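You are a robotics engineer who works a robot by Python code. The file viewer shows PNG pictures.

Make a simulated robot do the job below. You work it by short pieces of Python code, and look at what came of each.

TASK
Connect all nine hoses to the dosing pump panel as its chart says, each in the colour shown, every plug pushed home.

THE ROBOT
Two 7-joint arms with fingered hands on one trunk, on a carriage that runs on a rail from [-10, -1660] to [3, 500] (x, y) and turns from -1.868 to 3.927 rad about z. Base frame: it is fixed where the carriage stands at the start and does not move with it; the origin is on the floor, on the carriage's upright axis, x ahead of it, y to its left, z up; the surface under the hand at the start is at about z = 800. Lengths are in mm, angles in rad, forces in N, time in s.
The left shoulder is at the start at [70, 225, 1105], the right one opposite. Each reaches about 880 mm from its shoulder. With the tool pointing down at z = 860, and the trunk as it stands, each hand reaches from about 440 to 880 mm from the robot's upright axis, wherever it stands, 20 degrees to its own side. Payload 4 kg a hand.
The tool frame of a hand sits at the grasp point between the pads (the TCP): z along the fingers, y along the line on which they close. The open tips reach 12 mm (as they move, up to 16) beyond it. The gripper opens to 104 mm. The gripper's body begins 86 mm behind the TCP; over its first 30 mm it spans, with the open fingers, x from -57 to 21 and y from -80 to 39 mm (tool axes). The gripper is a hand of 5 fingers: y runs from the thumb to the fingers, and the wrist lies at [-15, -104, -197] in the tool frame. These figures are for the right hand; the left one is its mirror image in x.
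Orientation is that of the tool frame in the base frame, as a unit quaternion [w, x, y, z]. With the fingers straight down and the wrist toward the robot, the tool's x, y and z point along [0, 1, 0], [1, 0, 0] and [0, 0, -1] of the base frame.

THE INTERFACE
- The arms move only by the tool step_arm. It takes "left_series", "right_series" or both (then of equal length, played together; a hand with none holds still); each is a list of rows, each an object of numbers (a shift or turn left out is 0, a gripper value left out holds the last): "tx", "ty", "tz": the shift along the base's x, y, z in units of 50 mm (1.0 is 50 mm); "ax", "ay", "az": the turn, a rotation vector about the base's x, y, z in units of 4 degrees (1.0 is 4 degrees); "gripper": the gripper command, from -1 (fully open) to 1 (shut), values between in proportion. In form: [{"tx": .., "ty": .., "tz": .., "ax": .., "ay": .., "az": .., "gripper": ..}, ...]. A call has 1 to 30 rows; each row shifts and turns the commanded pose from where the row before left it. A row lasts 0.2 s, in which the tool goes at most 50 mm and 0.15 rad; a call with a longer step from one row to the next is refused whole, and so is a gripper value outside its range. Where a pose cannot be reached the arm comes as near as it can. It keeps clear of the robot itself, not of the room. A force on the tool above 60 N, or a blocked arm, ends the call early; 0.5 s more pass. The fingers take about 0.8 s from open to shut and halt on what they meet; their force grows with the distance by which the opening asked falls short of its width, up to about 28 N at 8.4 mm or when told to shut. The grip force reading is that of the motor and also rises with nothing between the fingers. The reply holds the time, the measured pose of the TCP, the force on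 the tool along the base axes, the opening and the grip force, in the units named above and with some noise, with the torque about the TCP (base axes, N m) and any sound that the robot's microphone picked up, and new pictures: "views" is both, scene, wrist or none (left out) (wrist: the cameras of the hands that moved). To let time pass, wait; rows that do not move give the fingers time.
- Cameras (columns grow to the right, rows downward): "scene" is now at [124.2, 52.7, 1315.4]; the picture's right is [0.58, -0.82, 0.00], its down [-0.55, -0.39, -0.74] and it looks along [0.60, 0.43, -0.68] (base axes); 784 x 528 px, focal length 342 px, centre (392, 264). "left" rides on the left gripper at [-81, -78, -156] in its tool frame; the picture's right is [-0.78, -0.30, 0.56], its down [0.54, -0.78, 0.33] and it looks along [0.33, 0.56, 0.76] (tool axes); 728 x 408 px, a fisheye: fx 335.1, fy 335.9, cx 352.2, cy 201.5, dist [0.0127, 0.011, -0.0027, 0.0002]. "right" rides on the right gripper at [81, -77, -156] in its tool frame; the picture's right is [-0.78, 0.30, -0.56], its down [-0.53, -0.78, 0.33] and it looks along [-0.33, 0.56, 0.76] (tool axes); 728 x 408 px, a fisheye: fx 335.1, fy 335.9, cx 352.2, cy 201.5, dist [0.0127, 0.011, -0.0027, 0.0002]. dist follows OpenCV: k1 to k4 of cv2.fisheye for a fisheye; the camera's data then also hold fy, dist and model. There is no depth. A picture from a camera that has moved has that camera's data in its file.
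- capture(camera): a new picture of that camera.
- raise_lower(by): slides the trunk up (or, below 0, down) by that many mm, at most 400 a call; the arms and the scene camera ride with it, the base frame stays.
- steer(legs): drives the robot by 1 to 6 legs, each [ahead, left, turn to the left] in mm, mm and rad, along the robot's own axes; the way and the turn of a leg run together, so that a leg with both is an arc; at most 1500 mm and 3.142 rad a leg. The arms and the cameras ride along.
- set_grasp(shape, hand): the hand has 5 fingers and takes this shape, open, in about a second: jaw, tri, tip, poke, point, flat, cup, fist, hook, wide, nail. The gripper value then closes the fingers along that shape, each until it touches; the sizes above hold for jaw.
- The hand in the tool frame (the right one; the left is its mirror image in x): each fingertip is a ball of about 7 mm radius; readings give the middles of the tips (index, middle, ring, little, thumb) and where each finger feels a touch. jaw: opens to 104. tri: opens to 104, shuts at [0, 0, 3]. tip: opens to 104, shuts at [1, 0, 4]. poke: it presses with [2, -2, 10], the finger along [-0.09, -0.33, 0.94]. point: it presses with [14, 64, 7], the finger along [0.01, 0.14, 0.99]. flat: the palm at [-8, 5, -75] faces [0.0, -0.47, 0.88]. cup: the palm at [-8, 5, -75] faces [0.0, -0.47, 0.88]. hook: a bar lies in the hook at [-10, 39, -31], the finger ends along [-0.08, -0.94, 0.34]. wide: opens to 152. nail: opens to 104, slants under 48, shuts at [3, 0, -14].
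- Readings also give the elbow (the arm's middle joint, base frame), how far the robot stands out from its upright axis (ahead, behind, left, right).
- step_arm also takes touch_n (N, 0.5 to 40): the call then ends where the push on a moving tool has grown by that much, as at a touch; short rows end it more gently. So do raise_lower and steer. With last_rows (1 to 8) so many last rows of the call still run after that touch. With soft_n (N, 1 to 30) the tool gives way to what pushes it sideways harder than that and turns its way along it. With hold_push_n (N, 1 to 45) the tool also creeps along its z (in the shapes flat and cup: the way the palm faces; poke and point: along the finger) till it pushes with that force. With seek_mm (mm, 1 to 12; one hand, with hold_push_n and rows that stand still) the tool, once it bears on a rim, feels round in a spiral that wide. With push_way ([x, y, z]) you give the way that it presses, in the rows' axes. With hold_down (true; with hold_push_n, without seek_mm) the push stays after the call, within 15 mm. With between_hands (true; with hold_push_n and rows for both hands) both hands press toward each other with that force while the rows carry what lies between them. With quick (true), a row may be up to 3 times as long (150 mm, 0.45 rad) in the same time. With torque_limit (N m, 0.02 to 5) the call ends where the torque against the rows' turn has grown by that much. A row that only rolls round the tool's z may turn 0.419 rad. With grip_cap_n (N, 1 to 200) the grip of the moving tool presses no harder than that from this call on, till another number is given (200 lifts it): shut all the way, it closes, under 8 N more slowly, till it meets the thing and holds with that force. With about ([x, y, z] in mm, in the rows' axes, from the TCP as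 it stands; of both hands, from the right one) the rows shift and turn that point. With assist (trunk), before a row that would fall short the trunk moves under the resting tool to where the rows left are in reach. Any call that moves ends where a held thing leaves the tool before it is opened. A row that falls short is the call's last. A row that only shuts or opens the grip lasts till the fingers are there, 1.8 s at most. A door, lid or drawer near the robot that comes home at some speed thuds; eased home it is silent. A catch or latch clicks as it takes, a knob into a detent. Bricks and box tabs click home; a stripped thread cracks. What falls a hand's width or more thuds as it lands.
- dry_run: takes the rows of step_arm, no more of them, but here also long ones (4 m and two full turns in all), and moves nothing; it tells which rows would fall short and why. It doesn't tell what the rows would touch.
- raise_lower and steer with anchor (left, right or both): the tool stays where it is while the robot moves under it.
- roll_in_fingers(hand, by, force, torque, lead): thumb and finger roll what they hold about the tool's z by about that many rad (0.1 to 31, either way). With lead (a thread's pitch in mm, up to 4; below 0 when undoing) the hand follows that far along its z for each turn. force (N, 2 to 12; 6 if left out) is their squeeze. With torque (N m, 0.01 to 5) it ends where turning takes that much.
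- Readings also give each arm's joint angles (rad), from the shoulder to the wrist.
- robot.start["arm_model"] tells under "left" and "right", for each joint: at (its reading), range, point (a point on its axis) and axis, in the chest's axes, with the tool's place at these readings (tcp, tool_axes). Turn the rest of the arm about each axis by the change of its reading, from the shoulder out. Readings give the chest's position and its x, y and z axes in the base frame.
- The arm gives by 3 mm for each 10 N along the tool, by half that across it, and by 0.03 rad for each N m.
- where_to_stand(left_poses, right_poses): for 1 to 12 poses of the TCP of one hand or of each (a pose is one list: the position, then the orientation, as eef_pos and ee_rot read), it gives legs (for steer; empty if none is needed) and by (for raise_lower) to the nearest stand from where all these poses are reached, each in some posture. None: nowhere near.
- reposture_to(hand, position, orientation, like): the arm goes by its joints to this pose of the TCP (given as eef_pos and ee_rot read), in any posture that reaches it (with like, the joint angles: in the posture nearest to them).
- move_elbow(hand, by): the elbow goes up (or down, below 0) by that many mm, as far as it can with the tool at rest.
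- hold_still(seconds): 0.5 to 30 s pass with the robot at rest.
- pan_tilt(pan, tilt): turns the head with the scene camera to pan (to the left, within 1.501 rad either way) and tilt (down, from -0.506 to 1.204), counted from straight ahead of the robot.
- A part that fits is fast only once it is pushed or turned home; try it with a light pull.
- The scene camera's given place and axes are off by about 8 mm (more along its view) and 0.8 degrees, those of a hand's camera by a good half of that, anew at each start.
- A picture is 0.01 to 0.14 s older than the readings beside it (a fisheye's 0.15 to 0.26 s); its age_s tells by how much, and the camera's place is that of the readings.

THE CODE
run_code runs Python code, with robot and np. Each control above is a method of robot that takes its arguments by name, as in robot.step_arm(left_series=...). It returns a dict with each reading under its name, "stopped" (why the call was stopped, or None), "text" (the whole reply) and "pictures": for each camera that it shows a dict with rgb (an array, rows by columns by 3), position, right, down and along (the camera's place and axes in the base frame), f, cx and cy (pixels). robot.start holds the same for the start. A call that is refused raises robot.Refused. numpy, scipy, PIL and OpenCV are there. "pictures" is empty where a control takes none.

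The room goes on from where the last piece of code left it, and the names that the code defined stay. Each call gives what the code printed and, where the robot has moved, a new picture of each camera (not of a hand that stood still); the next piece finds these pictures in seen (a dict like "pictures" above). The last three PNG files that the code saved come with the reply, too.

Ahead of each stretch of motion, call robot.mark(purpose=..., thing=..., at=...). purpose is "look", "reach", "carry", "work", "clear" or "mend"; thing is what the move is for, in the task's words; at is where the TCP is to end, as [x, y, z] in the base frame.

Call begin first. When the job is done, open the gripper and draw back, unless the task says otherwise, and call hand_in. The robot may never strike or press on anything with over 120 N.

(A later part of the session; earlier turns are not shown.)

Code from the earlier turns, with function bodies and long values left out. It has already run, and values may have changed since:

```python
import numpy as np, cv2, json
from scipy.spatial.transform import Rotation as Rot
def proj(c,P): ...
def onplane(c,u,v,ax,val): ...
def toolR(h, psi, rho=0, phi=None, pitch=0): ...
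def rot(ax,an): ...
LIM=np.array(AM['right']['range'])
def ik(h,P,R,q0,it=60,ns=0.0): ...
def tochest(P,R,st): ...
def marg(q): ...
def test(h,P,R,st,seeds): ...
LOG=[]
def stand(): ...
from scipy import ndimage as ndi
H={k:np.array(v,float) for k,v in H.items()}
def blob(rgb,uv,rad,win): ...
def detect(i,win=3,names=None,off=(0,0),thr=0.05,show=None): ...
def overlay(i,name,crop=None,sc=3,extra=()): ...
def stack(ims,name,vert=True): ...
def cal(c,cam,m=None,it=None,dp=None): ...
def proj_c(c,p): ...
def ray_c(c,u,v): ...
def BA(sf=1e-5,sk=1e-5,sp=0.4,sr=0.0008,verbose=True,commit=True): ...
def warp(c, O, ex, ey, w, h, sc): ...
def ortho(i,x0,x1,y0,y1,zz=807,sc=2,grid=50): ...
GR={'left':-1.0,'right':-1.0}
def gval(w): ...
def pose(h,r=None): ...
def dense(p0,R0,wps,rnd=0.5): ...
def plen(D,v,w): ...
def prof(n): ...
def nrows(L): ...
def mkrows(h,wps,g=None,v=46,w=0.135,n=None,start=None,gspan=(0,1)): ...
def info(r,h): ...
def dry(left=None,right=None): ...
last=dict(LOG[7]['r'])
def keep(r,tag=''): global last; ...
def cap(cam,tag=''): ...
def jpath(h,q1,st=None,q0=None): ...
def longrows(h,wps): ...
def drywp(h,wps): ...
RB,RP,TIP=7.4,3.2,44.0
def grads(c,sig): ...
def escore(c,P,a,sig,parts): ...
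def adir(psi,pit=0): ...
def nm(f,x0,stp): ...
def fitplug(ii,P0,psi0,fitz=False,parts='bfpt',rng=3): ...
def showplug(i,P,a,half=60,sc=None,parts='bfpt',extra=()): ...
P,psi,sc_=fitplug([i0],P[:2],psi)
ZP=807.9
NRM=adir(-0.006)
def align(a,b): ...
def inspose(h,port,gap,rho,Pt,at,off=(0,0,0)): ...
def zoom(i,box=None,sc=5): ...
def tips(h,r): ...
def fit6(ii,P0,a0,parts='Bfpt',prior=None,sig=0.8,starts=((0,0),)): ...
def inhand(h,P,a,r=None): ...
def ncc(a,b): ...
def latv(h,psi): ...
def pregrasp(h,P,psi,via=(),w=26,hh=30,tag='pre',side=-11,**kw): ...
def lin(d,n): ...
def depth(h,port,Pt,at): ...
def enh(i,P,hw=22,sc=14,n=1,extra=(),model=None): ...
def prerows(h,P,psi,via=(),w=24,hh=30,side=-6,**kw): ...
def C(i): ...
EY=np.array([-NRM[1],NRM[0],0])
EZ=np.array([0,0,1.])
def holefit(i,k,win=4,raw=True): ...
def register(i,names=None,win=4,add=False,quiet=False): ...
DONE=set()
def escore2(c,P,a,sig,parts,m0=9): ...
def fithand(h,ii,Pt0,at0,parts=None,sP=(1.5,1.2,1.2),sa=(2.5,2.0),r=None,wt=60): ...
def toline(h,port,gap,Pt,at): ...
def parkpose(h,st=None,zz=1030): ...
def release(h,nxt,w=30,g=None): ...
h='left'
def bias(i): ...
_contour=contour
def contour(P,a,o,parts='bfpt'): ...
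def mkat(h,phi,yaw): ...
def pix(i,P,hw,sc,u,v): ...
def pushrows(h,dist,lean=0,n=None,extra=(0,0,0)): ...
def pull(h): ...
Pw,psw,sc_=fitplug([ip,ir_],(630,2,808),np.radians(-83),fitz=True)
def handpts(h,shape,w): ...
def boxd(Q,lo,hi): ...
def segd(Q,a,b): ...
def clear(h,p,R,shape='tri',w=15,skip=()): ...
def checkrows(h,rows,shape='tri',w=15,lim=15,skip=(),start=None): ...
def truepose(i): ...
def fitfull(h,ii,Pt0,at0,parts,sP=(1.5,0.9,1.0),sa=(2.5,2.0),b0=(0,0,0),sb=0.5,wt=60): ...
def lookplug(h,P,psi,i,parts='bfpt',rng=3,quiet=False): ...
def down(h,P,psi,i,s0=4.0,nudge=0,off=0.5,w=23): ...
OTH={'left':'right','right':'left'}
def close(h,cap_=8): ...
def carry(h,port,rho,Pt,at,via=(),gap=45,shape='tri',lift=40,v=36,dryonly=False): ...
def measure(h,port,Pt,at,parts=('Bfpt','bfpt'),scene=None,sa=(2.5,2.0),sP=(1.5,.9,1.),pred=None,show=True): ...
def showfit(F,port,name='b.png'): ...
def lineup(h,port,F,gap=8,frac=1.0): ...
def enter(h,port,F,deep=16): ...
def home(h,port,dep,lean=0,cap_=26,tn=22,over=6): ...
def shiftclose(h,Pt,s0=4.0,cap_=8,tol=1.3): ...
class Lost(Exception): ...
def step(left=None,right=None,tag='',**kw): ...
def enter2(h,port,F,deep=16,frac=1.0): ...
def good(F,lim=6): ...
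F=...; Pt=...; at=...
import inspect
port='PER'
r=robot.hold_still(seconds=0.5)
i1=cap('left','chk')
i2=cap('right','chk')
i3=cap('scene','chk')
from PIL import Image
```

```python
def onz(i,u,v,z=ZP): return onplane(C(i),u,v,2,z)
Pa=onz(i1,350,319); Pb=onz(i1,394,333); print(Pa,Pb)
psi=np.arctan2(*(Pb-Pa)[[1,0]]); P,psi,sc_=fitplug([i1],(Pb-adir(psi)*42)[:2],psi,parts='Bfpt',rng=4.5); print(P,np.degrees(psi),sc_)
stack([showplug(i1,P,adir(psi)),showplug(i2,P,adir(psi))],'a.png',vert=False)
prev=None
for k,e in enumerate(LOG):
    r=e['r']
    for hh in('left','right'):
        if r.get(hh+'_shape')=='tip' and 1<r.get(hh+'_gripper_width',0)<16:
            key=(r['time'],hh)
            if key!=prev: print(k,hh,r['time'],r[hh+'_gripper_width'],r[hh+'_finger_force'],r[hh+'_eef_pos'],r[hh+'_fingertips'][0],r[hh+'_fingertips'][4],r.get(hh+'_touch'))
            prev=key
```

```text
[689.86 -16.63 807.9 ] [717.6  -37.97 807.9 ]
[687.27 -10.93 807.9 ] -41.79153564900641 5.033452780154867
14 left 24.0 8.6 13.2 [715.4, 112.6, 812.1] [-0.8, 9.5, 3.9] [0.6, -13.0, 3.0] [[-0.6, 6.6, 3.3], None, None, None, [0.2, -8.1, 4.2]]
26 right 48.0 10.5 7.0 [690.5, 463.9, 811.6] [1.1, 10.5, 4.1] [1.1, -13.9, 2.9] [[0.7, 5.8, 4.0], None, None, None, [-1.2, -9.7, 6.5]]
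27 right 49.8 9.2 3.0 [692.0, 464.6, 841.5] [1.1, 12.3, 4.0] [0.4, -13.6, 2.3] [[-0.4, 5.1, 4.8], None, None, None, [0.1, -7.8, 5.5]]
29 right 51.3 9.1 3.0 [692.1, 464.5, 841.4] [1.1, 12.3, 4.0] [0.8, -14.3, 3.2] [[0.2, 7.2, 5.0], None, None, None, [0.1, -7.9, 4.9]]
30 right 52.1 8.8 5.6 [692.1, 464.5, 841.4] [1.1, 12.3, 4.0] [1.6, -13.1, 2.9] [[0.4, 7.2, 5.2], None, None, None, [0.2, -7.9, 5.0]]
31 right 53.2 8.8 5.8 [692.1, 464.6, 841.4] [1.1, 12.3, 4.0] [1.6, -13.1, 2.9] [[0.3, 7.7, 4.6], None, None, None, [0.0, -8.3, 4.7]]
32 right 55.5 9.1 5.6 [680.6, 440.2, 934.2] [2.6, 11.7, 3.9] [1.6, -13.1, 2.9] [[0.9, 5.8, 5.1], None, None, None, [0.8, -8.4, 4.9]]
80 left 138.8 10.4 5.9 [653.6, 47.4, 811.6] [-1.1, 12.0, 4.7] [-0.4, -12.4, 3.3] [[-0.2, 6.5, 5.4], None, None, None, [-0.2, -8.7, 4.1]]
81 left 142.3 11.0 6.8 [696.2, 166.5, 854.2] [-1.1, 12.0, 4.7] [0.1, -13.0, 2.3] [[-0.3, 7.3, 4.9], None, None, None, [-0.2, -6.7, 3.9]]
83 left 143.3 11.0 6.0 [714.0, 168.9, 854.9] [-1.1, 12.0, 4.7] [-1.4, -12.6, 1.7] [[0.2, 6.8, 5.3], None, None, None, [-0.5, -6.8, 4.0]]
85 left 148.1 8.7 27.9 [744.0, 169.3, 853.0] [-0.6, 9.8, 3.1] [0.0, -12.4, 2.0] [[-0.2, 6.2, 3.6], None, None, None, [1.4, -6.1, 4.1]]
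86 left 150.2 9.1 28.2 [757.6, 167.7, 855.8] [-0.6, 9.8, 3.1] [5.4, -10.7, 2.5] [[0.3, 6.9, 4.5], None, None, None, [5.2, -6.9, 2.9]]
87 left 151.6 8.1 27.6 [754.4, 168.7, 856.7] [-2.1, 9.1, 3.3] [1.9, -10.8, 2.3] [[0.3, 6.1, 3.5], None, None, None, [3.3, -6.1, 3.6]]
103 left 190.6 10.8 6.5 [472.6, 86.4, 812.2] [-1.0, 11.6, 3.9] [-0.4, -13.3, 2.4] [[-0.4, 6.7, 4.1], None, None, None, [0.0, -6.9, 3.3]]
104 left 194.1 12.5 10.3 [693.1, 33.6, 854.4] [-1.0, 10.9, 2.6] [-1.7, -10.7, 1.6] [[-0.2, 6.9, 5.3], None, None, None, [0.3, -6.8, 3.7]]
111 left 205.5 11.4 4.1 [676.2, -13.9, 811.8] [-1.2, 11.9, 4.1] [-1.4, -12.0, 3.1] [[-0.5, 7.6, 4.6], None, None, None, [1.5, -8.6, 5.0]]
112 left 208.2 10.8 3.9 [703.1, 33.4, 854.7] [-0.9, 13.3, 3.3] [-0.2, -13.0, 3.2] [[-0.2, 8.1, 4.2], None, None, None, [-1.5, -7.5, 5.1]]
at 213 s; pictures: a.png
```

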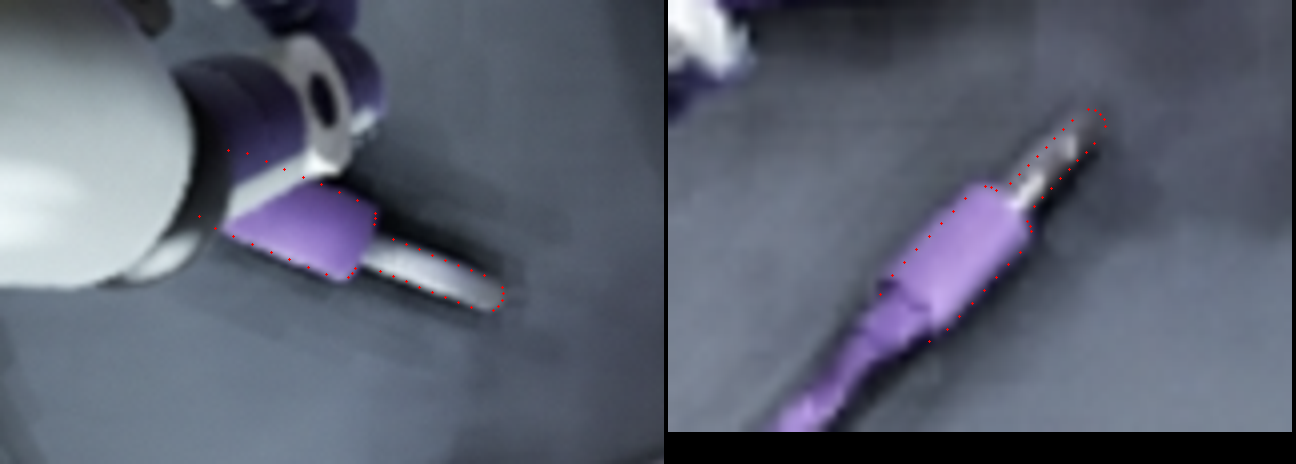

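```python
for k in (13,14,25,26,78,79,80,101,102,103,108,109,110,111):
    e=LOG[k]; r=e['r']; hh='right' if k in (25,26) else 'left'; p,R=pose(hh,r)
    ft=np.array(r[hh+'_fingertips']); 
    try: pt,Rt=truepose(k)
    except: pt,Rt=p,R
    print(k,e['cam'],e['tag'],r['time'],'w',r[hh+'_gripper_width'],'gf',r[hh+'_finger_force'],'F',r[hh+'_ft_force'],'T',r[hh+'_wrist_torque'],'z',p[2],round(pt[2],1),'tipz',(p+ft[[0,4]]@R.T)[:,2],'yaxis z %.3f'%R[2,1])
st=stand(); print(st,LIM)
q0=np.array(last['left_joint angles'])
for rho in (0.3,0.5,0.7,0.9):
  for ph in (30,36):
    Ri=toolR('left',-0.006,rho,np.radians(ph))
    for gap in (15,-33):
        T=H['PER']-NRM*(TIP+gap+4)
        q,e,pts=ik('left',*tochest(T,Ri,st),q0,ns=0.5); print(rho,ph,gap,q,'%.3f %.2f'%(e,marg(q)))
```

```text
13 left open 22.5 w 26.9 gf 0.0 F [0.2, -0.7, 0.6] T [0.0, 0.01, 0.0] z 812.0 812.0 tipz [808.31 809.61] yaxis z 0.003
14 left shut 24.0 w 8.6 gf 13.2 F [-0.1, -1.0, 1.8] T [0.03, -0.04, 0.0] z 812.1 812.1 tipz [809.24 809.21] yaxis z 0.003
25 right open 46.5 w 27.8 gf 0.0 F [0.4, 0.7, 1.2] T [0.04, 0.0, 0.0] z 811.6 811.6 tipz [808.54 808.83] yaxis z -0.003
26 right shut 48.0 w 10.5 gf 7.0 F [0.5, -1.2, 2.5] T [0.02, 0.05, 0.01] z 811.6 811.6 tipz [808.67 809.76] yaxis z -0.003
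78 right pre 129.6 w 27.3 gf 0.0 F [1.0, 0.4, 0.1] T [-0.01, -0.02, -0.01] z 844.0 1027.4 tipz [857.26 857.99] yaxis z -0.001
79 left nudge 134.7 w 25.9 gf 0.0 F [0.1, 1.5, 0.1] T [-0.04, 0.02, 0.02] z 820.5 822.3 tipz [817.17 817.92] yaxis z -0.000
80 left shut 138.8 w 10.4 gf 5.9 F [0.4, -0.2, 0.4] T [-0.01, 0.0, 0.02] z 811.6 812.1 tipz [808.05 808.98] yaxis z -0.003
101 left pre 186.6 w 25.1 gf 5.1 F [-0.5, -0.2, 0.2] T [-0.02, 0.04, 0.02] z 839.0 838.9 tipz [836.11 836.66] yaxis z 0.006
102 left open 189.1 w 21.4 gf 0.0 F [0.4, -0.5, -0.5] T [0.0, 0.01, 0.04] z 812.1 813.0 tipz [808.53 809.34] yaxis z -0.005
103 left shut 190.6 w 10.8 gf 6.5 F [-0.3, 0.8, 0.2] T [0.01, 0.02, -0.01] z 812.2 813.1 tipz [809.27 810.38] yaxis z -0.005
108 left drop4 199.8 w 0.0 gf 13.3 F [-0.6, 0.5, 0.3] T [-0.02, 0.02, 0.02] z 855.1 855.1 tipz [850.8  854.41] yaxis z -0.433
109 left pre 201.9 w 24.6 gf 0.1 F [-0.5, -1.0, -0.4] T [0.02, 0.03, 0.0] z 841.0 841.5 tipz [837.63 839.23] yaxis z -0.002
110 left open 204.4 w 22.3 gf 0.1 F [0.4, 0.5, 2.3] T [-0.06, -0.01, 0.01] z 812.5 812.8 tipz [809.24 809.68] yaxis z 0.004
111 left shut 205.5 w 11.4 gf 4.1 F [-0.7, -0.1, 1.2] T [-0.02, 0.04, 0.02] z 811.8 812.7 tipz [808.9  809.77] yaxis z 0.004
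(219.8, -0.36, 1225.3) [[-1.15  2.97]
 [-0.4   2.57]
 [-2.57  2.57]
 [ 0.03  2.51]
 [-2.86  2.86]
 [-2.01  2.01]
 [-3.    3.  ]]
0.3 30 15 [ 1.08 -0.17 -0.91  0.55  0.13 -1.57  2.78] 0.001 0.22
0.3 30 -33 [ 1.15 -0.16 -1.    0.43  0.24 -1.48  2.76] 0.067 0.24
0.3 36 15 [ 1.   -0.19 -0.79  0.62 -0.09 -1.57  2.84] 0.001 0.17
0.3 36 -33 [ 1.1  -0.18 -0.9   0.45  0.05 -1.45  2.83] 0.045 0.17
0.5 30 15 [ 0.94 -0.07 -0.73  0.83  0.08 -1.55  2.78] 0.000 0.22
0.5 30 -33 [ 1.16 -0.15 -0.87  0.38  0.28 -1.31  2.74] 0.000 0.25
0.5 36 15 [ 0.87 -0.13 -0.61  0.87 -0.15 -1.54  2.81] 0.000 0.20
0.5 36 -33 [ 1.08 -0.15 -0.77  0.49  0.07 -1.34  2.84] 0.001 0.16
0.7 30 15 [ 0.83 -0.03 -0.58  1.01  0.09 -1.48  2.75] 0.000 0.25
0.7 30 -33 [ 1.01 -0.03 -0.7   0.7   0.25 -1.31  2.74] 0.000 0.26
0.7 36 15 [ 0.76 -0.09 -0.49  1.04 -0.11 -1.46  2.79] 0.000 0.22
0.7 36 -33 [ 0.93 -0.07 -0.57  0.75  0.02 -1.31  2.8 ] 0.000 0.20
0.9 30 15 [ 0.73  0.01 -0.47  1.13  0.15 -1.37  2.72] 0.000 0.28
0.9 30 -33 [ 0.89  0.02 -0.55  0.86  0.28 -1.24  2.71] 0.000 0.30
0.9 36 15 [ 0.67 -0.06 -0.4   1.16 -0.03 -1.35  2.77] 0.000 0.23
0.9 36 -33 [ 0.83 -0.04 -0.43  0.9   0.06 -1.23  2.76] 0.000 0.24
at 213 s; pictures: none, as the robot has not moved
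```

```python
import time
print(Pt,at,F['ii'])
t=time.time(); register(112,win=7); register(113,win=2.5); print('reg',time.time()-t)
t=time.time(); F2=fitfull(h,[112,113],Pt,at,['Bfpt','rqt'],sP=(1.5,.9,1.),sa=(2.5,2.0),b0=np.zeros(3),sb=.5); print('fit',time.time()-t)
t=time.time(); showfit(F,'PER'); print('show',time.time()-t)
for k,e in enumerate(LOG):
    r=e['r']
    if e['tag'] in('open','shut') and r.get(e['cam']+'_shape')=='tri':
        hh=e['cam']; p,R=pose(hh,r); ft=np.array(r[hh+'_fingertips']); print(k,hh,e['tag'],(p+ft[[0,1,4]]@R.T)[:,2],r[hh+'_ft_force'][2])
```

```text
[-2.82 -0.8   6.63] [-0.9  -0.07  0.44] [112, 113]
  reg 112 left ['PER'] shift [-2.75 -1.21 -0.45] rot [-0.53 -0.72  0.26] rms 0.08
  reg 113 right ['4I', '4O', 'PER'] shift [0.18 0.64 0.41] rot [ 0.44 -0.5  -0.13] rms 0.07
reg 1.4662930965423584
  fit [-3.83 -0.57  5.98 34.32 -6.91  0.21  0.03  0.22] alts [(0.0, [-0.0, -0.0, -0.0]), (0.0, [-0.0, -0.0, 0.0])] sc [0.39 0.53]
fit 10.581567287445068
show 0.3208353519439697
41 right open [810.55 807.97 810.45] 1.2
42 right shut [810.15 808.53 809.85] 1.8
56 right open [807.81 806.41 808.65] 0.3
57 right shut [808.81 808.51 808.26] 16.1
92 left open [809.17 808.31 809.15] 0.3
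93 left shut [807.89 808.37 808.9 ] 2.9
at 213 s; pictures: b.png
```

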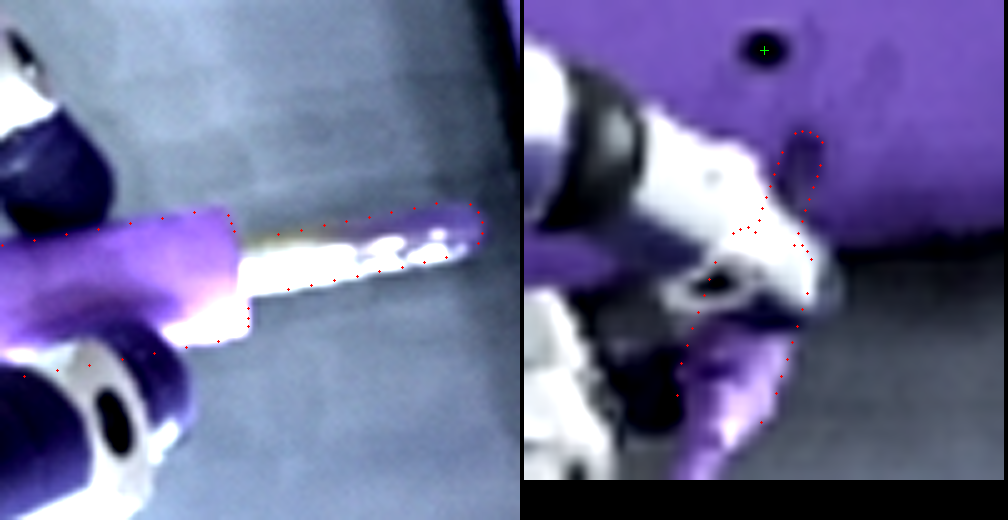

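```python
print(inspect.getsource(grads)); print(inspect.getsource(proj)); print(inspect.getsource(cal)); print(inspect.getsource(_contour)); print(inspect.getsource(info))
t=time.time(); 
for _ in range(100): c=C(112)
print('C',(time.time()-t)*10)
t=time.time()
for _ in range(100): X,N,W=contour(F['P'],F['a'],c['position'],'Bfpt')
print('contour',(time.time()-t)*10,len(X))
t=time.time()
for _ in range(100): proj(c,X)
print('proj',(time.time()-t)*10)
t=time.time(); holefit(112,'PER',7); print('hole',time.time()-t)
t=time.time(); holefit(112,'1I',7); print('hole none',time.time()-t)
```

```text
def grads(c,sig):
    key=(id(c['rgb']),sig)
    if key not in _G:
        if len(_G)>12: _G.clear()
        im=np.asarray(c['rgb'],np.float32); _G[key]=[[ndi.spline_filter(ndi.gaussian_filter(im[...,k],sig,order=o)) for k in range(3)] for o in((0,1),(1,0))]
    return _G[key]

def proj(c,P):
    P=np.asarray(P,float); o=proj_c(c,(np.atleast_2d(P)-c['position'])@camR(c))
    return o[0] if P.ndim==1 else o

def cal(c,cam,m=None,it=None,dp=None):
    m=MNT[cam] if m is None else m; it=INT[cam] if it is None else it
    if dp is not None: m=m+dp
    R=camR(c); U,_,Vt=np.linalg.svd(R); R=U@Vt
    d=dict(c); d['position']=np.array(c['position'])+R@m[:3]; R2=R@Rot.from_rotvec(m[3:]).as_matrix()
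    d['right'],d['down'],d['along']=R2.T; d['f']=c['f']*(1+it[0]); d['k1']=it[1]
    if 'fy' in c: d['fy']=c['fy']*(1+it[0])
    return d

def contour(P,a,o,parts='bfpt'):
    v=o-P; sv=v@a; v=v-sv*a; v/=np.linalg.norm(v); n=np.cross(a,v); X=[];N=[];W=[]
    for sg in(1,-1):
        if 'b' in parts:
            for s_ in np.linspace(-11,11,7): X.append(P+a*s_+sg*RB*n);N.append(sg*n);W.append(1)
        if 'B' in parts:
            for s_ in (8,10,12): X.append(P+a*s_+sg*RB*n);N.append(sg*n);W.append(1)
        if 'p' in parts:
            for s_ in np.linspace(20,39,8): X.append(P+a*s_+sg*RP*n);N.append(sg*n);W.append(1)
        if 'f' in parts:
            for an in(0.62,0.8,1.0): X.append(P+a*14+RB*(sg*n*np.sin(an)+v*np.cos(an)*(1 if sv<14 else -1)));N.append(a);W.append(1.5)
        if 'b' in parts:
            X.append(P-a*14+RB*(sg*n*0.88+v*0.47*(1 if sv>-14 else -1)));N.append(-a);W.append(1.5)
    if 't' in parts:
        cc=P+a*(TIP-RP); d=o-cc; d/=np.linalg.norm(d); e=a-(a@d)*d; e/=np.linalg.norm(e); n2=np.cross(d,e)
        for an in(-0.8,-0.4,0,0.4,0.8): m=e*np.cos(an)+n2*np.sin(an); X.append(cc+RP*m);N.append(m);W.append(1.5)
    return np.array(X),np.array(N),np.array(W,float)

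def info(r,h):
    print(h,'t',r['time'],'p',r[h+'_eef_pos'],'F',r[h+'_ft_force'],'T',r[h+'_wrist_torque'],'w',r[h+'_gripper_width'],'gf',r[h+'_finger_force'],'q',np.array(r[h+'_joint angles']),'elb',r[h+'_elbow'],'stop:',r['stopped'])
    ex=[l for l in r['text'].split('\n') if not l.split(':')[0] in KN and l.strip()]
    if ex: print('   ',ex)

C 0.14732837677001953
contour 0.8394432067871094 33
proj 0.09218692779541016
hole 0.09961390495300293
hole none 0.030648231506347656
at 213 s; pictures: none, as the robot has not moved
```

```python
_holefit_old=holefit
def holefit(i,k,win=4,raw=True):
    c=cal(LOG[i]['c'],LOG[i]['cam']) if raw else C(i); P=H[k]; d=P-c['position']
    if d@c['along']<20 or d@NRM<0.06*np.linalg.norm(d): return None
    uv=proj(c,P); an=np.linspace(0,2*np.pi,32,endpoint=False); rgb=c['rgb']
    ring=lambda r:proj(c,P+r*(np.outer(np.cos(an),EY)+np.outer(np.sin(an),EZ)))-uv
    e=ring(4.6); m=int(np.abs(e).max()*1.5+4)
    if uv[0]<m+win+1 or uv[1]<m+win+1 or uv[0]>rgb.shape[1]-m-win-2 or uv[1]>rgb.shape[0]-m-win-2: return None
    x0=max(0,int(uv[0]-m-win-3)); y0=max(0,int(uv[1]-m-win-3)); im=np.asarray(rgb[y0:int(uv[1]+m+win+5),x0:int(uv[0]+m+win+5)],np.float32); g=im.max(2)*.5+im.mean(2)*.5
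    def mask(e):
        M=np.zeros(((2*m+1)*8,)*2,np.uint8); cv2.fillPoly(M,[np.round((e+m+.5)*8-.5).astype(np.int32)],255); return cv2.resize(M.astype(np.float32)/255,(2*m+1,)*2,interpolation=cv2.INTER_AREA)
    T=ndi.gaussian_filter(mask(e),0.9 if LOG[i]['cam']=='left' else 0.55); W=ndi.binary_dilation(mask(ring(6.5))>0.3,iterations=2); t=T[W]-T[W].mean(); t/=np.linalg.norm(t)
    yy,xx=np.nonzero(W); yy=yy-m+uv[1]-y0; xx=xx-m+uv[0]-x0; x=np.zeros(2)
    for rg,s_ in((win,1.0),(0.9,0.3),(0.24,0.06)):
        gq=np.arange(-rg,rg+1e-6,s_); A=np.stack(np.meshgrid(gq,gq),-1).reshape(-1,2)+x
        v=ndi.map_coordinates(g,[yy[None]+A[:,1:],xx[None]+A[:,:1]],order=1); v-=v.mean(1,keepdims=True); s=(v@t)/(np.linalg.norm(v,axis=1)+1e-6); j=s.argmin(); x=A[j]
        if -s[j]<0.55: return None
    return (uv+x,-s[j]) if -s[j]>0.8 and np.abs(x).max()<win+.5 else None
def profiles(c,uv,nn,sig,K,ds=0.2,m0=9):
    rgb=c['rgb']; pad=K+10; x0=int(max(0,uv[:,0].min()-pad)); y0=int(max(0,uv[:,1].min()-pad)); im=np.asarray(rgb[y0:int(uv[:,1].max()+pad),x0:int(uv[:,0].max()+pad)],np.float32)
    gx=ndi.gaussian_filter(im,(sig,sig,0),order=(0,1,0)); gy=ndi.gaussian_filter(im,(sig,sig,0),order=(1,0,0))
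    e=int(round(1.3*max(sig,1)/ds)); n=int(K/ds); o=np.arange(-n-e,n+e+1)*ds
    mx=(uv[:,:1]-x0+nn[:,:1]*o).astype(np.float32); my=(uv[:,1:]-y0+nn[:,1:]*o).astype(np.float32)
    g=cv2.remap(gx,mx,my,cv2.INTER_LANCZOS4,borderMode=cv2.BORDER_REPLICATE)*nn[:,0,None,None]+cv2.remap(gy,mx,my,cv2.INTER_LANCZOS4,borderMode=cv2.BORDER_REPLICATE)*nn[:,1,None,None]
    g=np.sqrt((g**2).mean(2)); a,b,d=g[:,:-2*e],g[:,e:-e],g[:,2*e:]
    return (b-0.3*(a+d))/(np.maximum(np.maximum(a,b),d)+m0*.5),n,ds
def fitcore(cs,parts,model,x0,sd,wt=60,stages=((1.2,14,1.3,3000),(1.2,8,.5,900),(0.8,5,.25,700))):
    x=x0.copy(); rng=np.random.default_rng(0); nd=len(x0)
    for sig,K,spread,ns in stages:
        L=[]
        for j,(c,pp) in enumerate(zip(cs,parts)):
            P,a=model(x,j); X,N,W=contour(P,a,c['position'],pp); uv=proj(c,X); nn=proj(c,X+0.5*N)-uv; nn/=np.linalg.norm(nn,axis=1,keepdims=True); s_=(X-P)@a; Xs=[]
            for k in range(nd):
                y=x.copy(); y[k]+=.2; P2,a2=model(y,j); Xs.append(X+(P2-P)+np.outer(s_,a2-a))
            J=((proj(c,np.vstack(Xs)).reshape(nd,-1,2)-uv)*nn).sum(2)/.2
            L.append((J,W/W.sum())+profiles(c,uv,nn,sig,K))
        def sc(Y):
            o=[]
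            for J,W,M,n,ds in L:
                u=np.clip((Y-x)@J/ds+n,0,2*n-1e-6); k=u.astype(int); fr=u-k; r_=np.arange(len(W)); o.append((M[r_,k]*(1-fr)+M[r_,k+1]*fr)@W)
            return np.array(o)
        f=lambda Y:-wt*sc(Y).sum(0)+0.5*(((Y-x0)/sd)**2).sum(1)
        Y=x+sd*spread*rng.normal(size=(ns,nd)); Y[0]=x
        for it in range(7):
            v=f(Y); E=Y[np.argsort(v)[:40]]; cov=np.cov(E.T)*1.2+np.diag((sd*.01)**2); best=E[0]
            Y=np.vstack([E[:10],E[rng.integers(0,10,500)]+0.7*rng.normal(size=(500,nd))@np.linalg.cholesky(cov).T])
        s=sc(best[None])[:,0]; x=best
    return x,s
def fitfull(h,ii,Pt0,at0,parts,sP=(1.5,0.9,1.0),sa=(2.5,2.0),b0=(0,0,0),sb=0.5,wt=60):
    p,R=truepose(ii[0]); cs=[C(i) for i in ii]; sg=1 if h=='right' else -1
    x0=np.r_[Pt0,np.degrees(np.arctan2(at0[2],sg*at0[0])),np.degrees(np.arcsin(at0[1])),b0]; sd=np.r_[sP,sa,[sb]*3]
    x,s=fitcore(cs,parts,lambda x,j:(p+R@x[:3]+(x[5:] if j else 0),R@mkat(h,*x[3:5])),x0,sd,wt)
    print('  fit',x,'sc',np.round(s,2))
    return dict(p=p+x[5:],R=R,Pt=x[:3],at=mkat(h,*x[3:5]),P=p+x[5:]+R@x[:3],a=R@mkat(h,*x[3:5]),b=x[5:],sc=s,x=x)
t=time.time(); register(112,win=7); register(113,win=2.5); print('reg',time.time()-t)
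t=time.time(); F2=fitfull(h,[112,113],Pt,at,['Bfpt','rqt'],sP=(1.5,.9,1.),sa=(2.5,2.0),b0=np.zeros(3),sb=.5); print('fit',time.time()-t)
t=time.time(); F2=fitfull(h,[112,113],Pt,at,['Bfpt','rqt'],sP=(1.5,.9,1.2),sa=(4,3.0),b0=np.zeros(3),sb=.5); print('fit',time.time()-t)
t=time.time(); F2=fitfull(h,[112,113],np.array([-3,-.5,5.]),mkat(h,30,0),['Bfpt','rqt'],sP=(1.5,.9,1.2),sa=(4,3.0),b0=np.zeros(3),sb=.5); print('fit',time.time()-t)
t=time.time(); F2=fitfull(h,[112],np.array([-3,-.5,5.]),mkat(h,30,0),['Bfpt'],sP=(1.5,.9,1.2),sa=(4,3.0),b0=np.zeros(3),sb=.5); print('fit',time.time()-t)
def fitplug2(i,P0,psi0,parts='bfpt',rng=3):
    x,s=fitcore([C(i)],[parts],lambda x,j:(np.array([x[0],x[1],ZP]),adir(np.radians(x[2]))),np.array([P0[0],P0[1],np.degrees(psi0)]),np.array([rng,rng,rng*2.]),wt=100)
    return np.array([x[0],x[1],ZP]),np.radians(x[2]),s[0]
t=time.time(); o=fitplug2(i1,P+[2,-2,0],psi+.05,'Bfpt'); print(o,np.degrees(o[1]),time.time()-t,P,np.degrees(psi))
for k in (81,83): print(k,LOG[k]['cam'],LOG[k+1]['cam'])
```

```text
reg 112 left ['PER'] shift [-2.75 -1.23 -0.44] rot [-0.54 -0.72  0.26] rms 0.08
  reg 113 right ['4I', '4O', 'PER'] shift [0.18 0.67 0.39] rot [ 0.44 -0.49 -0.16] rms 0.07
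reg 0.33373308181762695
  fit [-3.81 -0.5   6.05 34.13 -7.13  0.08  0.1   0.13] sc [0.38 0.51]
fit 0.1141660213470459
  fit [-3.95 -0.52  6.   34.86 -6.92  0.09  0.07  0.11] sc [0.38 0.51]
fit 0.09372830390930176
  fit [-4.05 -0.72  5.52 35.37 -6.59  0.06 -0.1   0.02] sc [0.38 0.52]
fit 0.09374046325683594
  fit [-3.97 -0.73  5.43 34.98 -6.74  0.01 -0.01 -0.01] sc [0.38]
fit 0.06312370300292969
(array([687.38, -10.89, 807.9 ]), np.float64(-0.7319984236790893), np.float64(0.5172972176004559)) -41.94042028704092 0.054097652435302734 [687.27 -10.93 807.9 ] -41.79153564900641
81 left right
83 left right
at 213 s; pictures: none, as the robot has not moved
```

```python
def lookplug(h,P,psi,i,parts='bfpt',rng=3,quiet=False):
    register(i,win=6,quiet=True); P,psi,sc_=fitplug2(i,P,psi,parts=parts,rng=rng); p,R=truepose(i)
    print('  plug',P,'psi %.1f sc %.2f'%(np.degrees(psi),sc_),'in tool',R.T@(P-p),'bias',p-pose(h,LOG[i]['r'])[0]); return P,psi
def down(h,P,psi,i,s0=4.0,nudge=0,off=0.5,w=23,rho=-0.025,pre=0.0):
    n_=latv(h,psi); a_=adir(psi); Rg=toolR(h,psi,rho); st=truepose(i)
    if nudge:
        T0=P-a_*s0+n_*3; T0[2]=818.5; T1=T0+n_*(nudge+3.5)
        rows=mkrows(h,[(T0+[0,0,8],Rg,6),(T0,Rg,3),(T1,Rg)],v=11,start=st); r=step(**{h:rows}); return cap(h,'nudge')
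    T0=P-a_*s0+n_*off; T0[2]=815.0
    step(**{h:mkrows(h,[(T0+[0,0,min(12,max(0.5,(st[0][2]-815)*.6))],Rg,8),(T0,Rg)],v=16,start=st,g=gval(w))})
    step(**{h:[dict(tz=-0.03)]*7},touch_n=3+pre); return cap(h,'open')
h='left'; PHI=np.radians(30); print(PHI,GR)
Rg=toolR(h,psi,-0.025); T=np.array([P[0],P[1],ZP+4+24])-adir(psi)*3-4*latv(h,psi)
rows=mkrows(h,[(T+[0,0,16],Rg,14),(T,Rg)],g=gval(24),gspan=(0,0.6))
print(len(rows),checkrows(h,rows,'tip',24))
robot.mark(purpose="mend",thing="purple hose plug (slipped onto the table)",at=[float(P[0]),float(P[1]),812.])
step(left=rows); ip=cap(h,'pre'); P,psi=lookplug(h,P,psi,ip)
i0=down(h,P,psi,ip,s0=4.0,pre=2.0); P,psi=lookplug(h,P,psi,i0,parts='Bfpt',rng=1.5)
p,R=truepose(i0); Pt=R.T@(P-p); print(Pt,Pt@mkat(h,30,0),(p+np.array(last[h+'_fingertips'])[[0,4]]@R.T)[:,2])
stack([showplug(ip,P,adir(psi)),showplug(i0,P,adir(psi))],'a.png',vert=False)
```

```text
0.5235987755982988 {'left': 1.0, 'right': 0.42307692307692313}
  rows 10 ['every row is in reach'] near: {}
10 True
left t 215.4 p [682.0, -12.3, 835.4] F [0.1, 0.1, -0.6] T [0.01, 0.01, 0.01] w 24.8 gf 0.0 q [ 1.14 -0.02 -1.56  0.88  0.38 -1.39  2.5 ] elb [425.0, 273.7, 1082.9] stop: None
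    ["left joints allow a turn about the tool's z of: [3.316, -0.698]"]
  plug [687.97  -9.87 807.9 ] psi -42.1 sc 0.49 in tool [10.68  4.29 27.59] bias [-0.68  1.75  1.63]
left t 216.4 p [686.3, -8.3, 814.2] F [0.3, 1.5, 0.1] T [-0.02, 0.02, 0.01] w 24.5 gf 0.1 q [ 1.11 -0.04 -1.56  0.8   0.35 -1.33  2.5 ] elb [418.7, 270.7, 1075.8] stop: None
    ["left joints allow a turn about the tool's z of: [2.094, -0.524]"]
left t 217.8 p [685.3, -8.1, 813.3] F [0.5, 0.2, 2.6] T [-0.05, 0.01, 0.01] w 22.2 gf 0.2 q [ 1.1  -0.04 -1.56  0.8   0.35 -1.33  2.5 ] elb [419.0, 269.0, 1073.5] stop: stopped in row 4 (left hand): the force on the tool changed by as much as was asked; the commanded pose now lies on the row's line, as far along as the tool got
    ['left_touch: [-, -, -, -, [5.2, -20.6, 11.9]]', "left joints allow a turn about the tool's z of: [2.094, -0.524]", "stopped in row 4 (left hand): the force on the tool changed by as much as was asked; the commanded pose now lies on the row's line, as far along as the tool got"]
  plug [688.17  -9.83 807.9 ] psi -41.7 sc 0.51 in tool [0.22 0.19 6.67] bias [0.33 0.15 0.48]
[0.22 0.19 6.67] 3.1460167371054397 [810.36 811.37]
at 218 s; pictures: scene, left, a.png
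```

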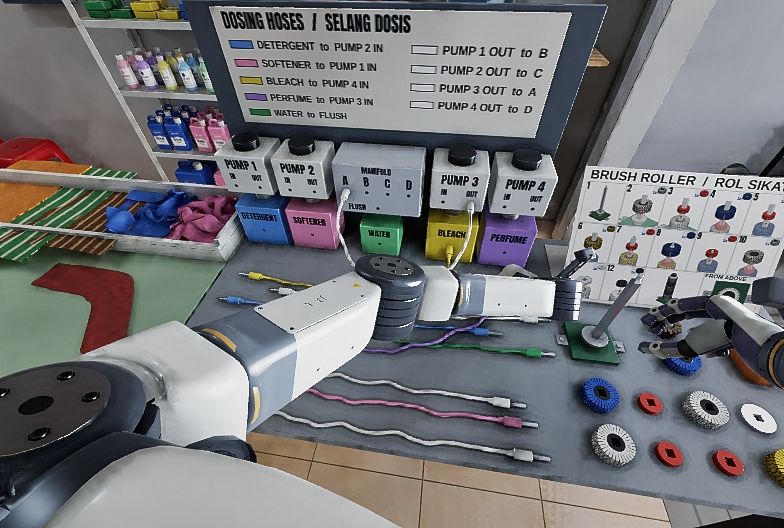

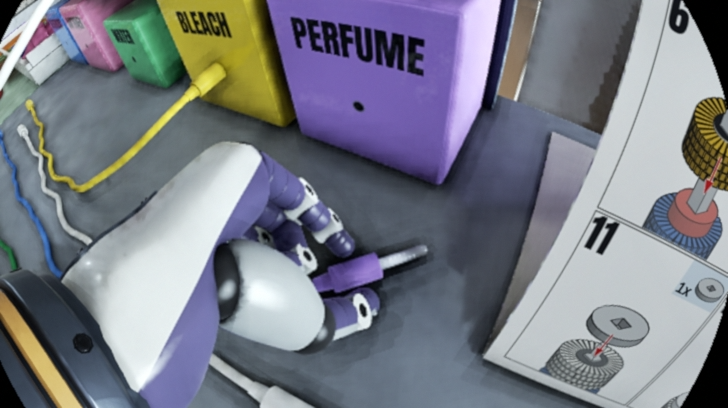

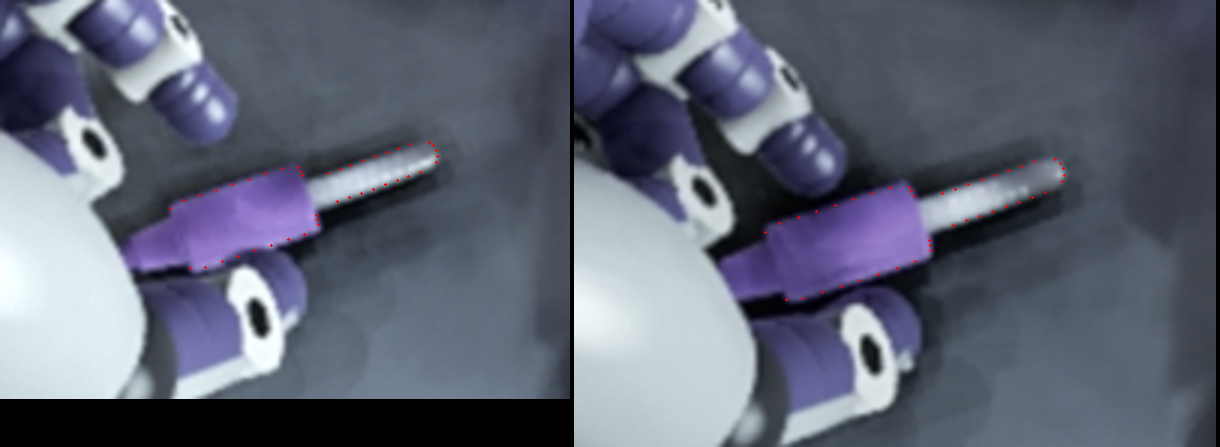

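```python
sg=-1
rv=adir(psi)*sg*0.075
rows=[dict(ax=float(np.degrees(rv[0])/4/2),ay=float(np.degrees(rv[1])/4/2),tz=-2.0/50/2,tx=float(-adir(psi)[0]*1.2/100),ty=float(-adir(psi)[1]*1.2/100)) for _ in range(2)]
r=step(left=rows); p,R=pose(h); print(r['left_touch'] if 'left_touch' in r else None,(p+np.array(r[h+'_fingertips'])[[0,4]]@R.T)[:,2],R[2,1],r['left_fingertips'])
```

```text
left t 218.7 p [685.1, -6.1, 813.2] F [1.9, -0.3, 4.9] T [0.04, -0.09, -0.01] w 22.5 gf 0.0 q [ 1.1   0.   -1.52  0.85  0.38 -1.3   2.5 ] elb [425.4, 281.4, 1073.2] stop: None
    ['left_touch: [[5.1, 18.7, 11.0], -, -, -, -]', "left joints allow a turn about the tool's z of: [1.92, -0.524]"]
[[5.1, 18.7, 11.0], None, None, None, None] [808.53 811.03] -0.04893915192128154 [[0.6, 18.8, 4.0], [8.0, -4.3, -46.8], [24.1, -6.8, -55.5], [36.4, -8.1, -60.7], [2.0, -20.4, 2.5]]
at 219 s; pictures: scene, left
```

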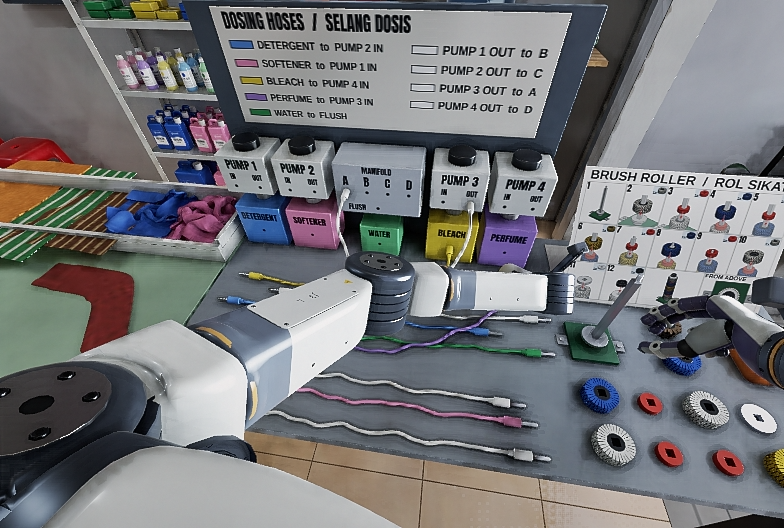

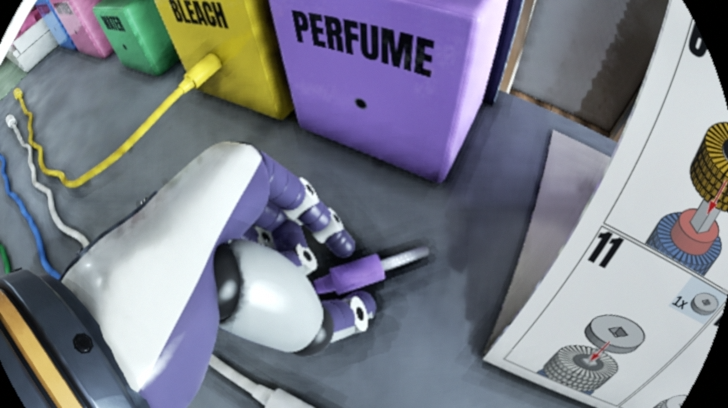

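```python
def good(F,lim=6): return F['sc'][0]>0.25 and np.abs(F['d'][1:]).max()<lim
def measure(h,port,Pt,at,parts=('Bfpt','bfpt'),scene=None,sa=(2.5,2.0),sP=(1.5,.9,1.),pred=None,show=False):
    ii=[cap(h,'m')]+([cap(OTH[h],'m')] if len(parts)>1 else []); parts=list(parts)
    if scene: ii.append(cap('scene','m')); parts.append(scene)
    names=[k for k in H if k not in DONE and np.linalg.norm(H[k]-H[port])<215]
    ob=register(ii[0],names=names,win=7)
    for i in ii[1:]: register(i,names=names,win=2.5,quiet=True)
    b0=np.zeros(3); sb=0.5
    if not ob:
        sb=1.0
        if pred is not None: p,R=truepose(ii[0]); b0=0.65*(pred-p); print('  pred-read',pred-p)
    F=fitfull(h,ii,Pt,at,parts,sP=sP,sa=sa,b0=b0,sb=sb); F['ii']=ii; F['d']=F['P']+F['a']*TIP-H[port]; F['reg']=bool(ob); F['ae']=np.degrees(F['a']-NRM)[1:]
    print('  t',last['time'],'tip-hole',F['d'],'axis err deg',F['ae'])
    if show: showfit(F,port)
    return F
FS=[]
def insert(h,port,Pt,at,parts,sa=(4,3),sP=(1.5,.9,1.2),lim=4.5,alim=6,gap=7,tries=2,scene=None):
    FS.clear(); F=measure(h,port,Pt,at,parts,sa=sa,sP=sP,scene=scene); FS.append(F)
    for k in range(tries):
        for _ in range(2):
            if F['sc'][0]<0.22: print('  POOR FIT'); return None,F
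            if np.abs(F['d'][1:]).max()<lim and np.abs(F['ae']).max()<alim and F['d'][0]>-22: break
            T=lineup(h,port,F,gap=gap); F=measure(h,port,F['Pt'],F['at'],parts,pred=T,sa=(2,1.6),sP=(.9,.7,.9),scene=scene); FS.append(F)
        dep=enter2(h,port,F)
        if dep>6: return dep,F
        step(**{h:lin(-NRM*(max(dep,0)+7),2)}); F=measure(h,port,F['Pt'],F['at'],parts,sa=(3,2.5),sP=(2,.9,1.2),scene=scene); FS.append(F)
    return None,F
def showall(port,name='b.png'):
    rows=[]
    for F in FS[-3:]:
        showfit(F,port,name); rows.append(np.array(Image.open(name)))
    if rows: stack(rows,name)
def phiof(h,at): return np.degrees(np.arctan2(at[2],abs(at[0])))
rv=-adir(psi)*sg*0.037
r=step(left=[dict(ax=float(np.degrees(rv[0])/4),ay=float(np.degrees(rv[1])/4),gripper=gval(19)),dict(gripper=1.0)],grip_cap_n=8)
i=cap(h,'shut'); P,psi=lookplug(h,P,psi,i,parts='Bfpt',rng=1.5); p,R=truepose(i); Pt=R.T@(P-p); print(Pt,R.T@adir(psi),r['left_fingertips'])
THING='purple hose plug to PERFUME'; port='PER'
s_=Pt@mkat(h,30,0); Pt=np.array([0.35,-0.7,3.0])+mkat(h,33,-5)*(s_-1.2); at=mkat(h,33,-5); print(Pt)
dep=None
try:
    r=carry(h,port,0.58,Pt,at,gap=13,shape='tip',lift=16,v=30)
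    if r is not None and not r['stopped']:
        dep,F=insert(h,port,Pt,at,('Bfpt','rqt'))
        if dep: sn=home(h,port,dep,lean=max(0,36-phiof(h,F['at'])),cap_=28,tn=20)
finally: showall(port)
```

```text
left t 219.6 p [685.4, -7.4, 812.7] F [0.5, 0.4, 3.3] T [-0.03, 0.0, 0.0] w 19.1 gf 8.0 q [ 1.1  -0.02 -1.54  0.83  0.36 -1.31  2.5 ] elb [420.6, 277.6, 1071.4] stop: None
    ['left_touch: [[0.5, 8.0, 3.4], -, -, -, [0.9, -9.0, 5.0]]', "left joints allow a turn about the tool's z of: [2.094, -0.524]"]
  plug [688.18  -9.81 807.9 ] psi -42.7 sc 0.51 in tool [-2.37 -0.41  6.68] bias [-0.86  1.59 -0.19]
[-2.37 -0.41  6.68] [-0.87 -0.01  0.5 ] [[-0.6, 11.5, 2.9], [8.4, -3.6, -53.0], [23.6, -6.5, -61.0], [35.5, -8.1, -66.9], [-1.1, -13.2, 1.7]]
[-3.16 -1.07  5.28]
  at home: {'panel': (9.0, 8)}
['every row is in reach']
  rows 10 ['every row is in reach'] near: {}
left t 222.0 p [704.9, 33.5, 849.8] F [-0.1, 0.4, 0.3] T [0.01, -0.01, -0.04] w 15.1 gf 4.0 q [ 1.01 -0.01 -0.95  0.85  0.33 -1.53  3.  ] elb [412.2, 286.9, 1051.0] stop: None
    ['left_touch: [[0.2, 7.7, 3.1], -, -, -, [-1.9, -7.2, 3.7]]', "left joints allow a turn about the tool's z of: [3.665, -0.698]"]
  reg 120 left ['4I', 'PER'] shift [-0.2  -0.37  0.9 ] rot [ 1.4  -0.53  0.27] rms 0.17
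  fit [-2.29 -1.69  5.99 37.38 -6.48 -0.1   0.02 -0.13] sc [0.44 0.59]
  t 222.0 tip-hole [-14.75  -2.94  -5.59] axis err deg [-3.21 -2.84]
left t 223.9 p [713.4, 32.1, 854.3] F [-0.3, -0.8, 1.0] T [0.01, -0.05, -0.02] w 13.0 gf 3.6 q [ 0.98 -0.06 -0.83  0.81  0.16 -1.53  3.01] elb [405.1, 272.4, 1048.0] stop: None
    ['left_touch: [[1.5, 8.3, 4.2], -, -, -, [0.2, -6.6, 5.0]]', "left joints allow a turn about the tool's z of: [3.84, -0.524]"]
  reg 122 left ['4I', 'PER'] shift [-0.63  0.64  1.64] rot [-0.32 -0.28  0.  ] rms 0.06
  fit [-0.64 -2.09  5.19 37.37 -5.82 -0.12  0.48  0.08] sc [0.23 0.46]
  t 223.9 tip-hole [-8.04 -0.69  2.02] axis err deg [ 0.53 -0.43]
left t 226.3 p [728.4, 33.9, 851.5] F [1.1, 0.4, -0.3] T [-0.01, 0.0, -0.01] w 0.0 gf 1.4 q [ 1.02 -0.06 -0.87  0.73  0.21 -1.46  3.  ] elb [410.1, 268.9, 1059.1] stop: stopped in row 8 (left hand): the held thing left the tool; the commanded pose is now the measured one
    ["left joints allow a turn about the tool's z of: [3.665, -0.524]", 'stopped in row 8 (left hand): the held thing left the tool; the commanded pose is now the measured one']
Traceback (most recent call last):
  File "code89", line 43, in <module>
    dep,F=insert(h,port,Pt,at,('Bfpt','rqt'))
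          ~~~~~~^^^^^^^^^^^^^^^^^^^^^^^^^^^^^
  File "code89", line 24, in insert
    dep=enter2(h,port,F)
  File "code77", line 7, in enter2
    p0,_=pose(h); r=step(**{h:rows+lin(NRM*(g2+deep),int((g2+deep)/3))},touch_n=3.5)
                    ~~~~^^^^^^^^^^^^^^^^^^^^^^^^^^^^^^^^^^^^^^^^^^^^^^^^^^^^^^^^^^^^
  File "code76", line 6, in step
    if r['stopped'] and 'left the tool' in r['stopped']: raise Lost(r['stopped'])
                                                         ^^^^^^^^^^^^^^^^^^^^^^^^
Lost: stopped in row 8 (left hand): the held thing left the tool; the commanded pose is now the measured one
at 226 s; pictures: scene, left, b.png
```

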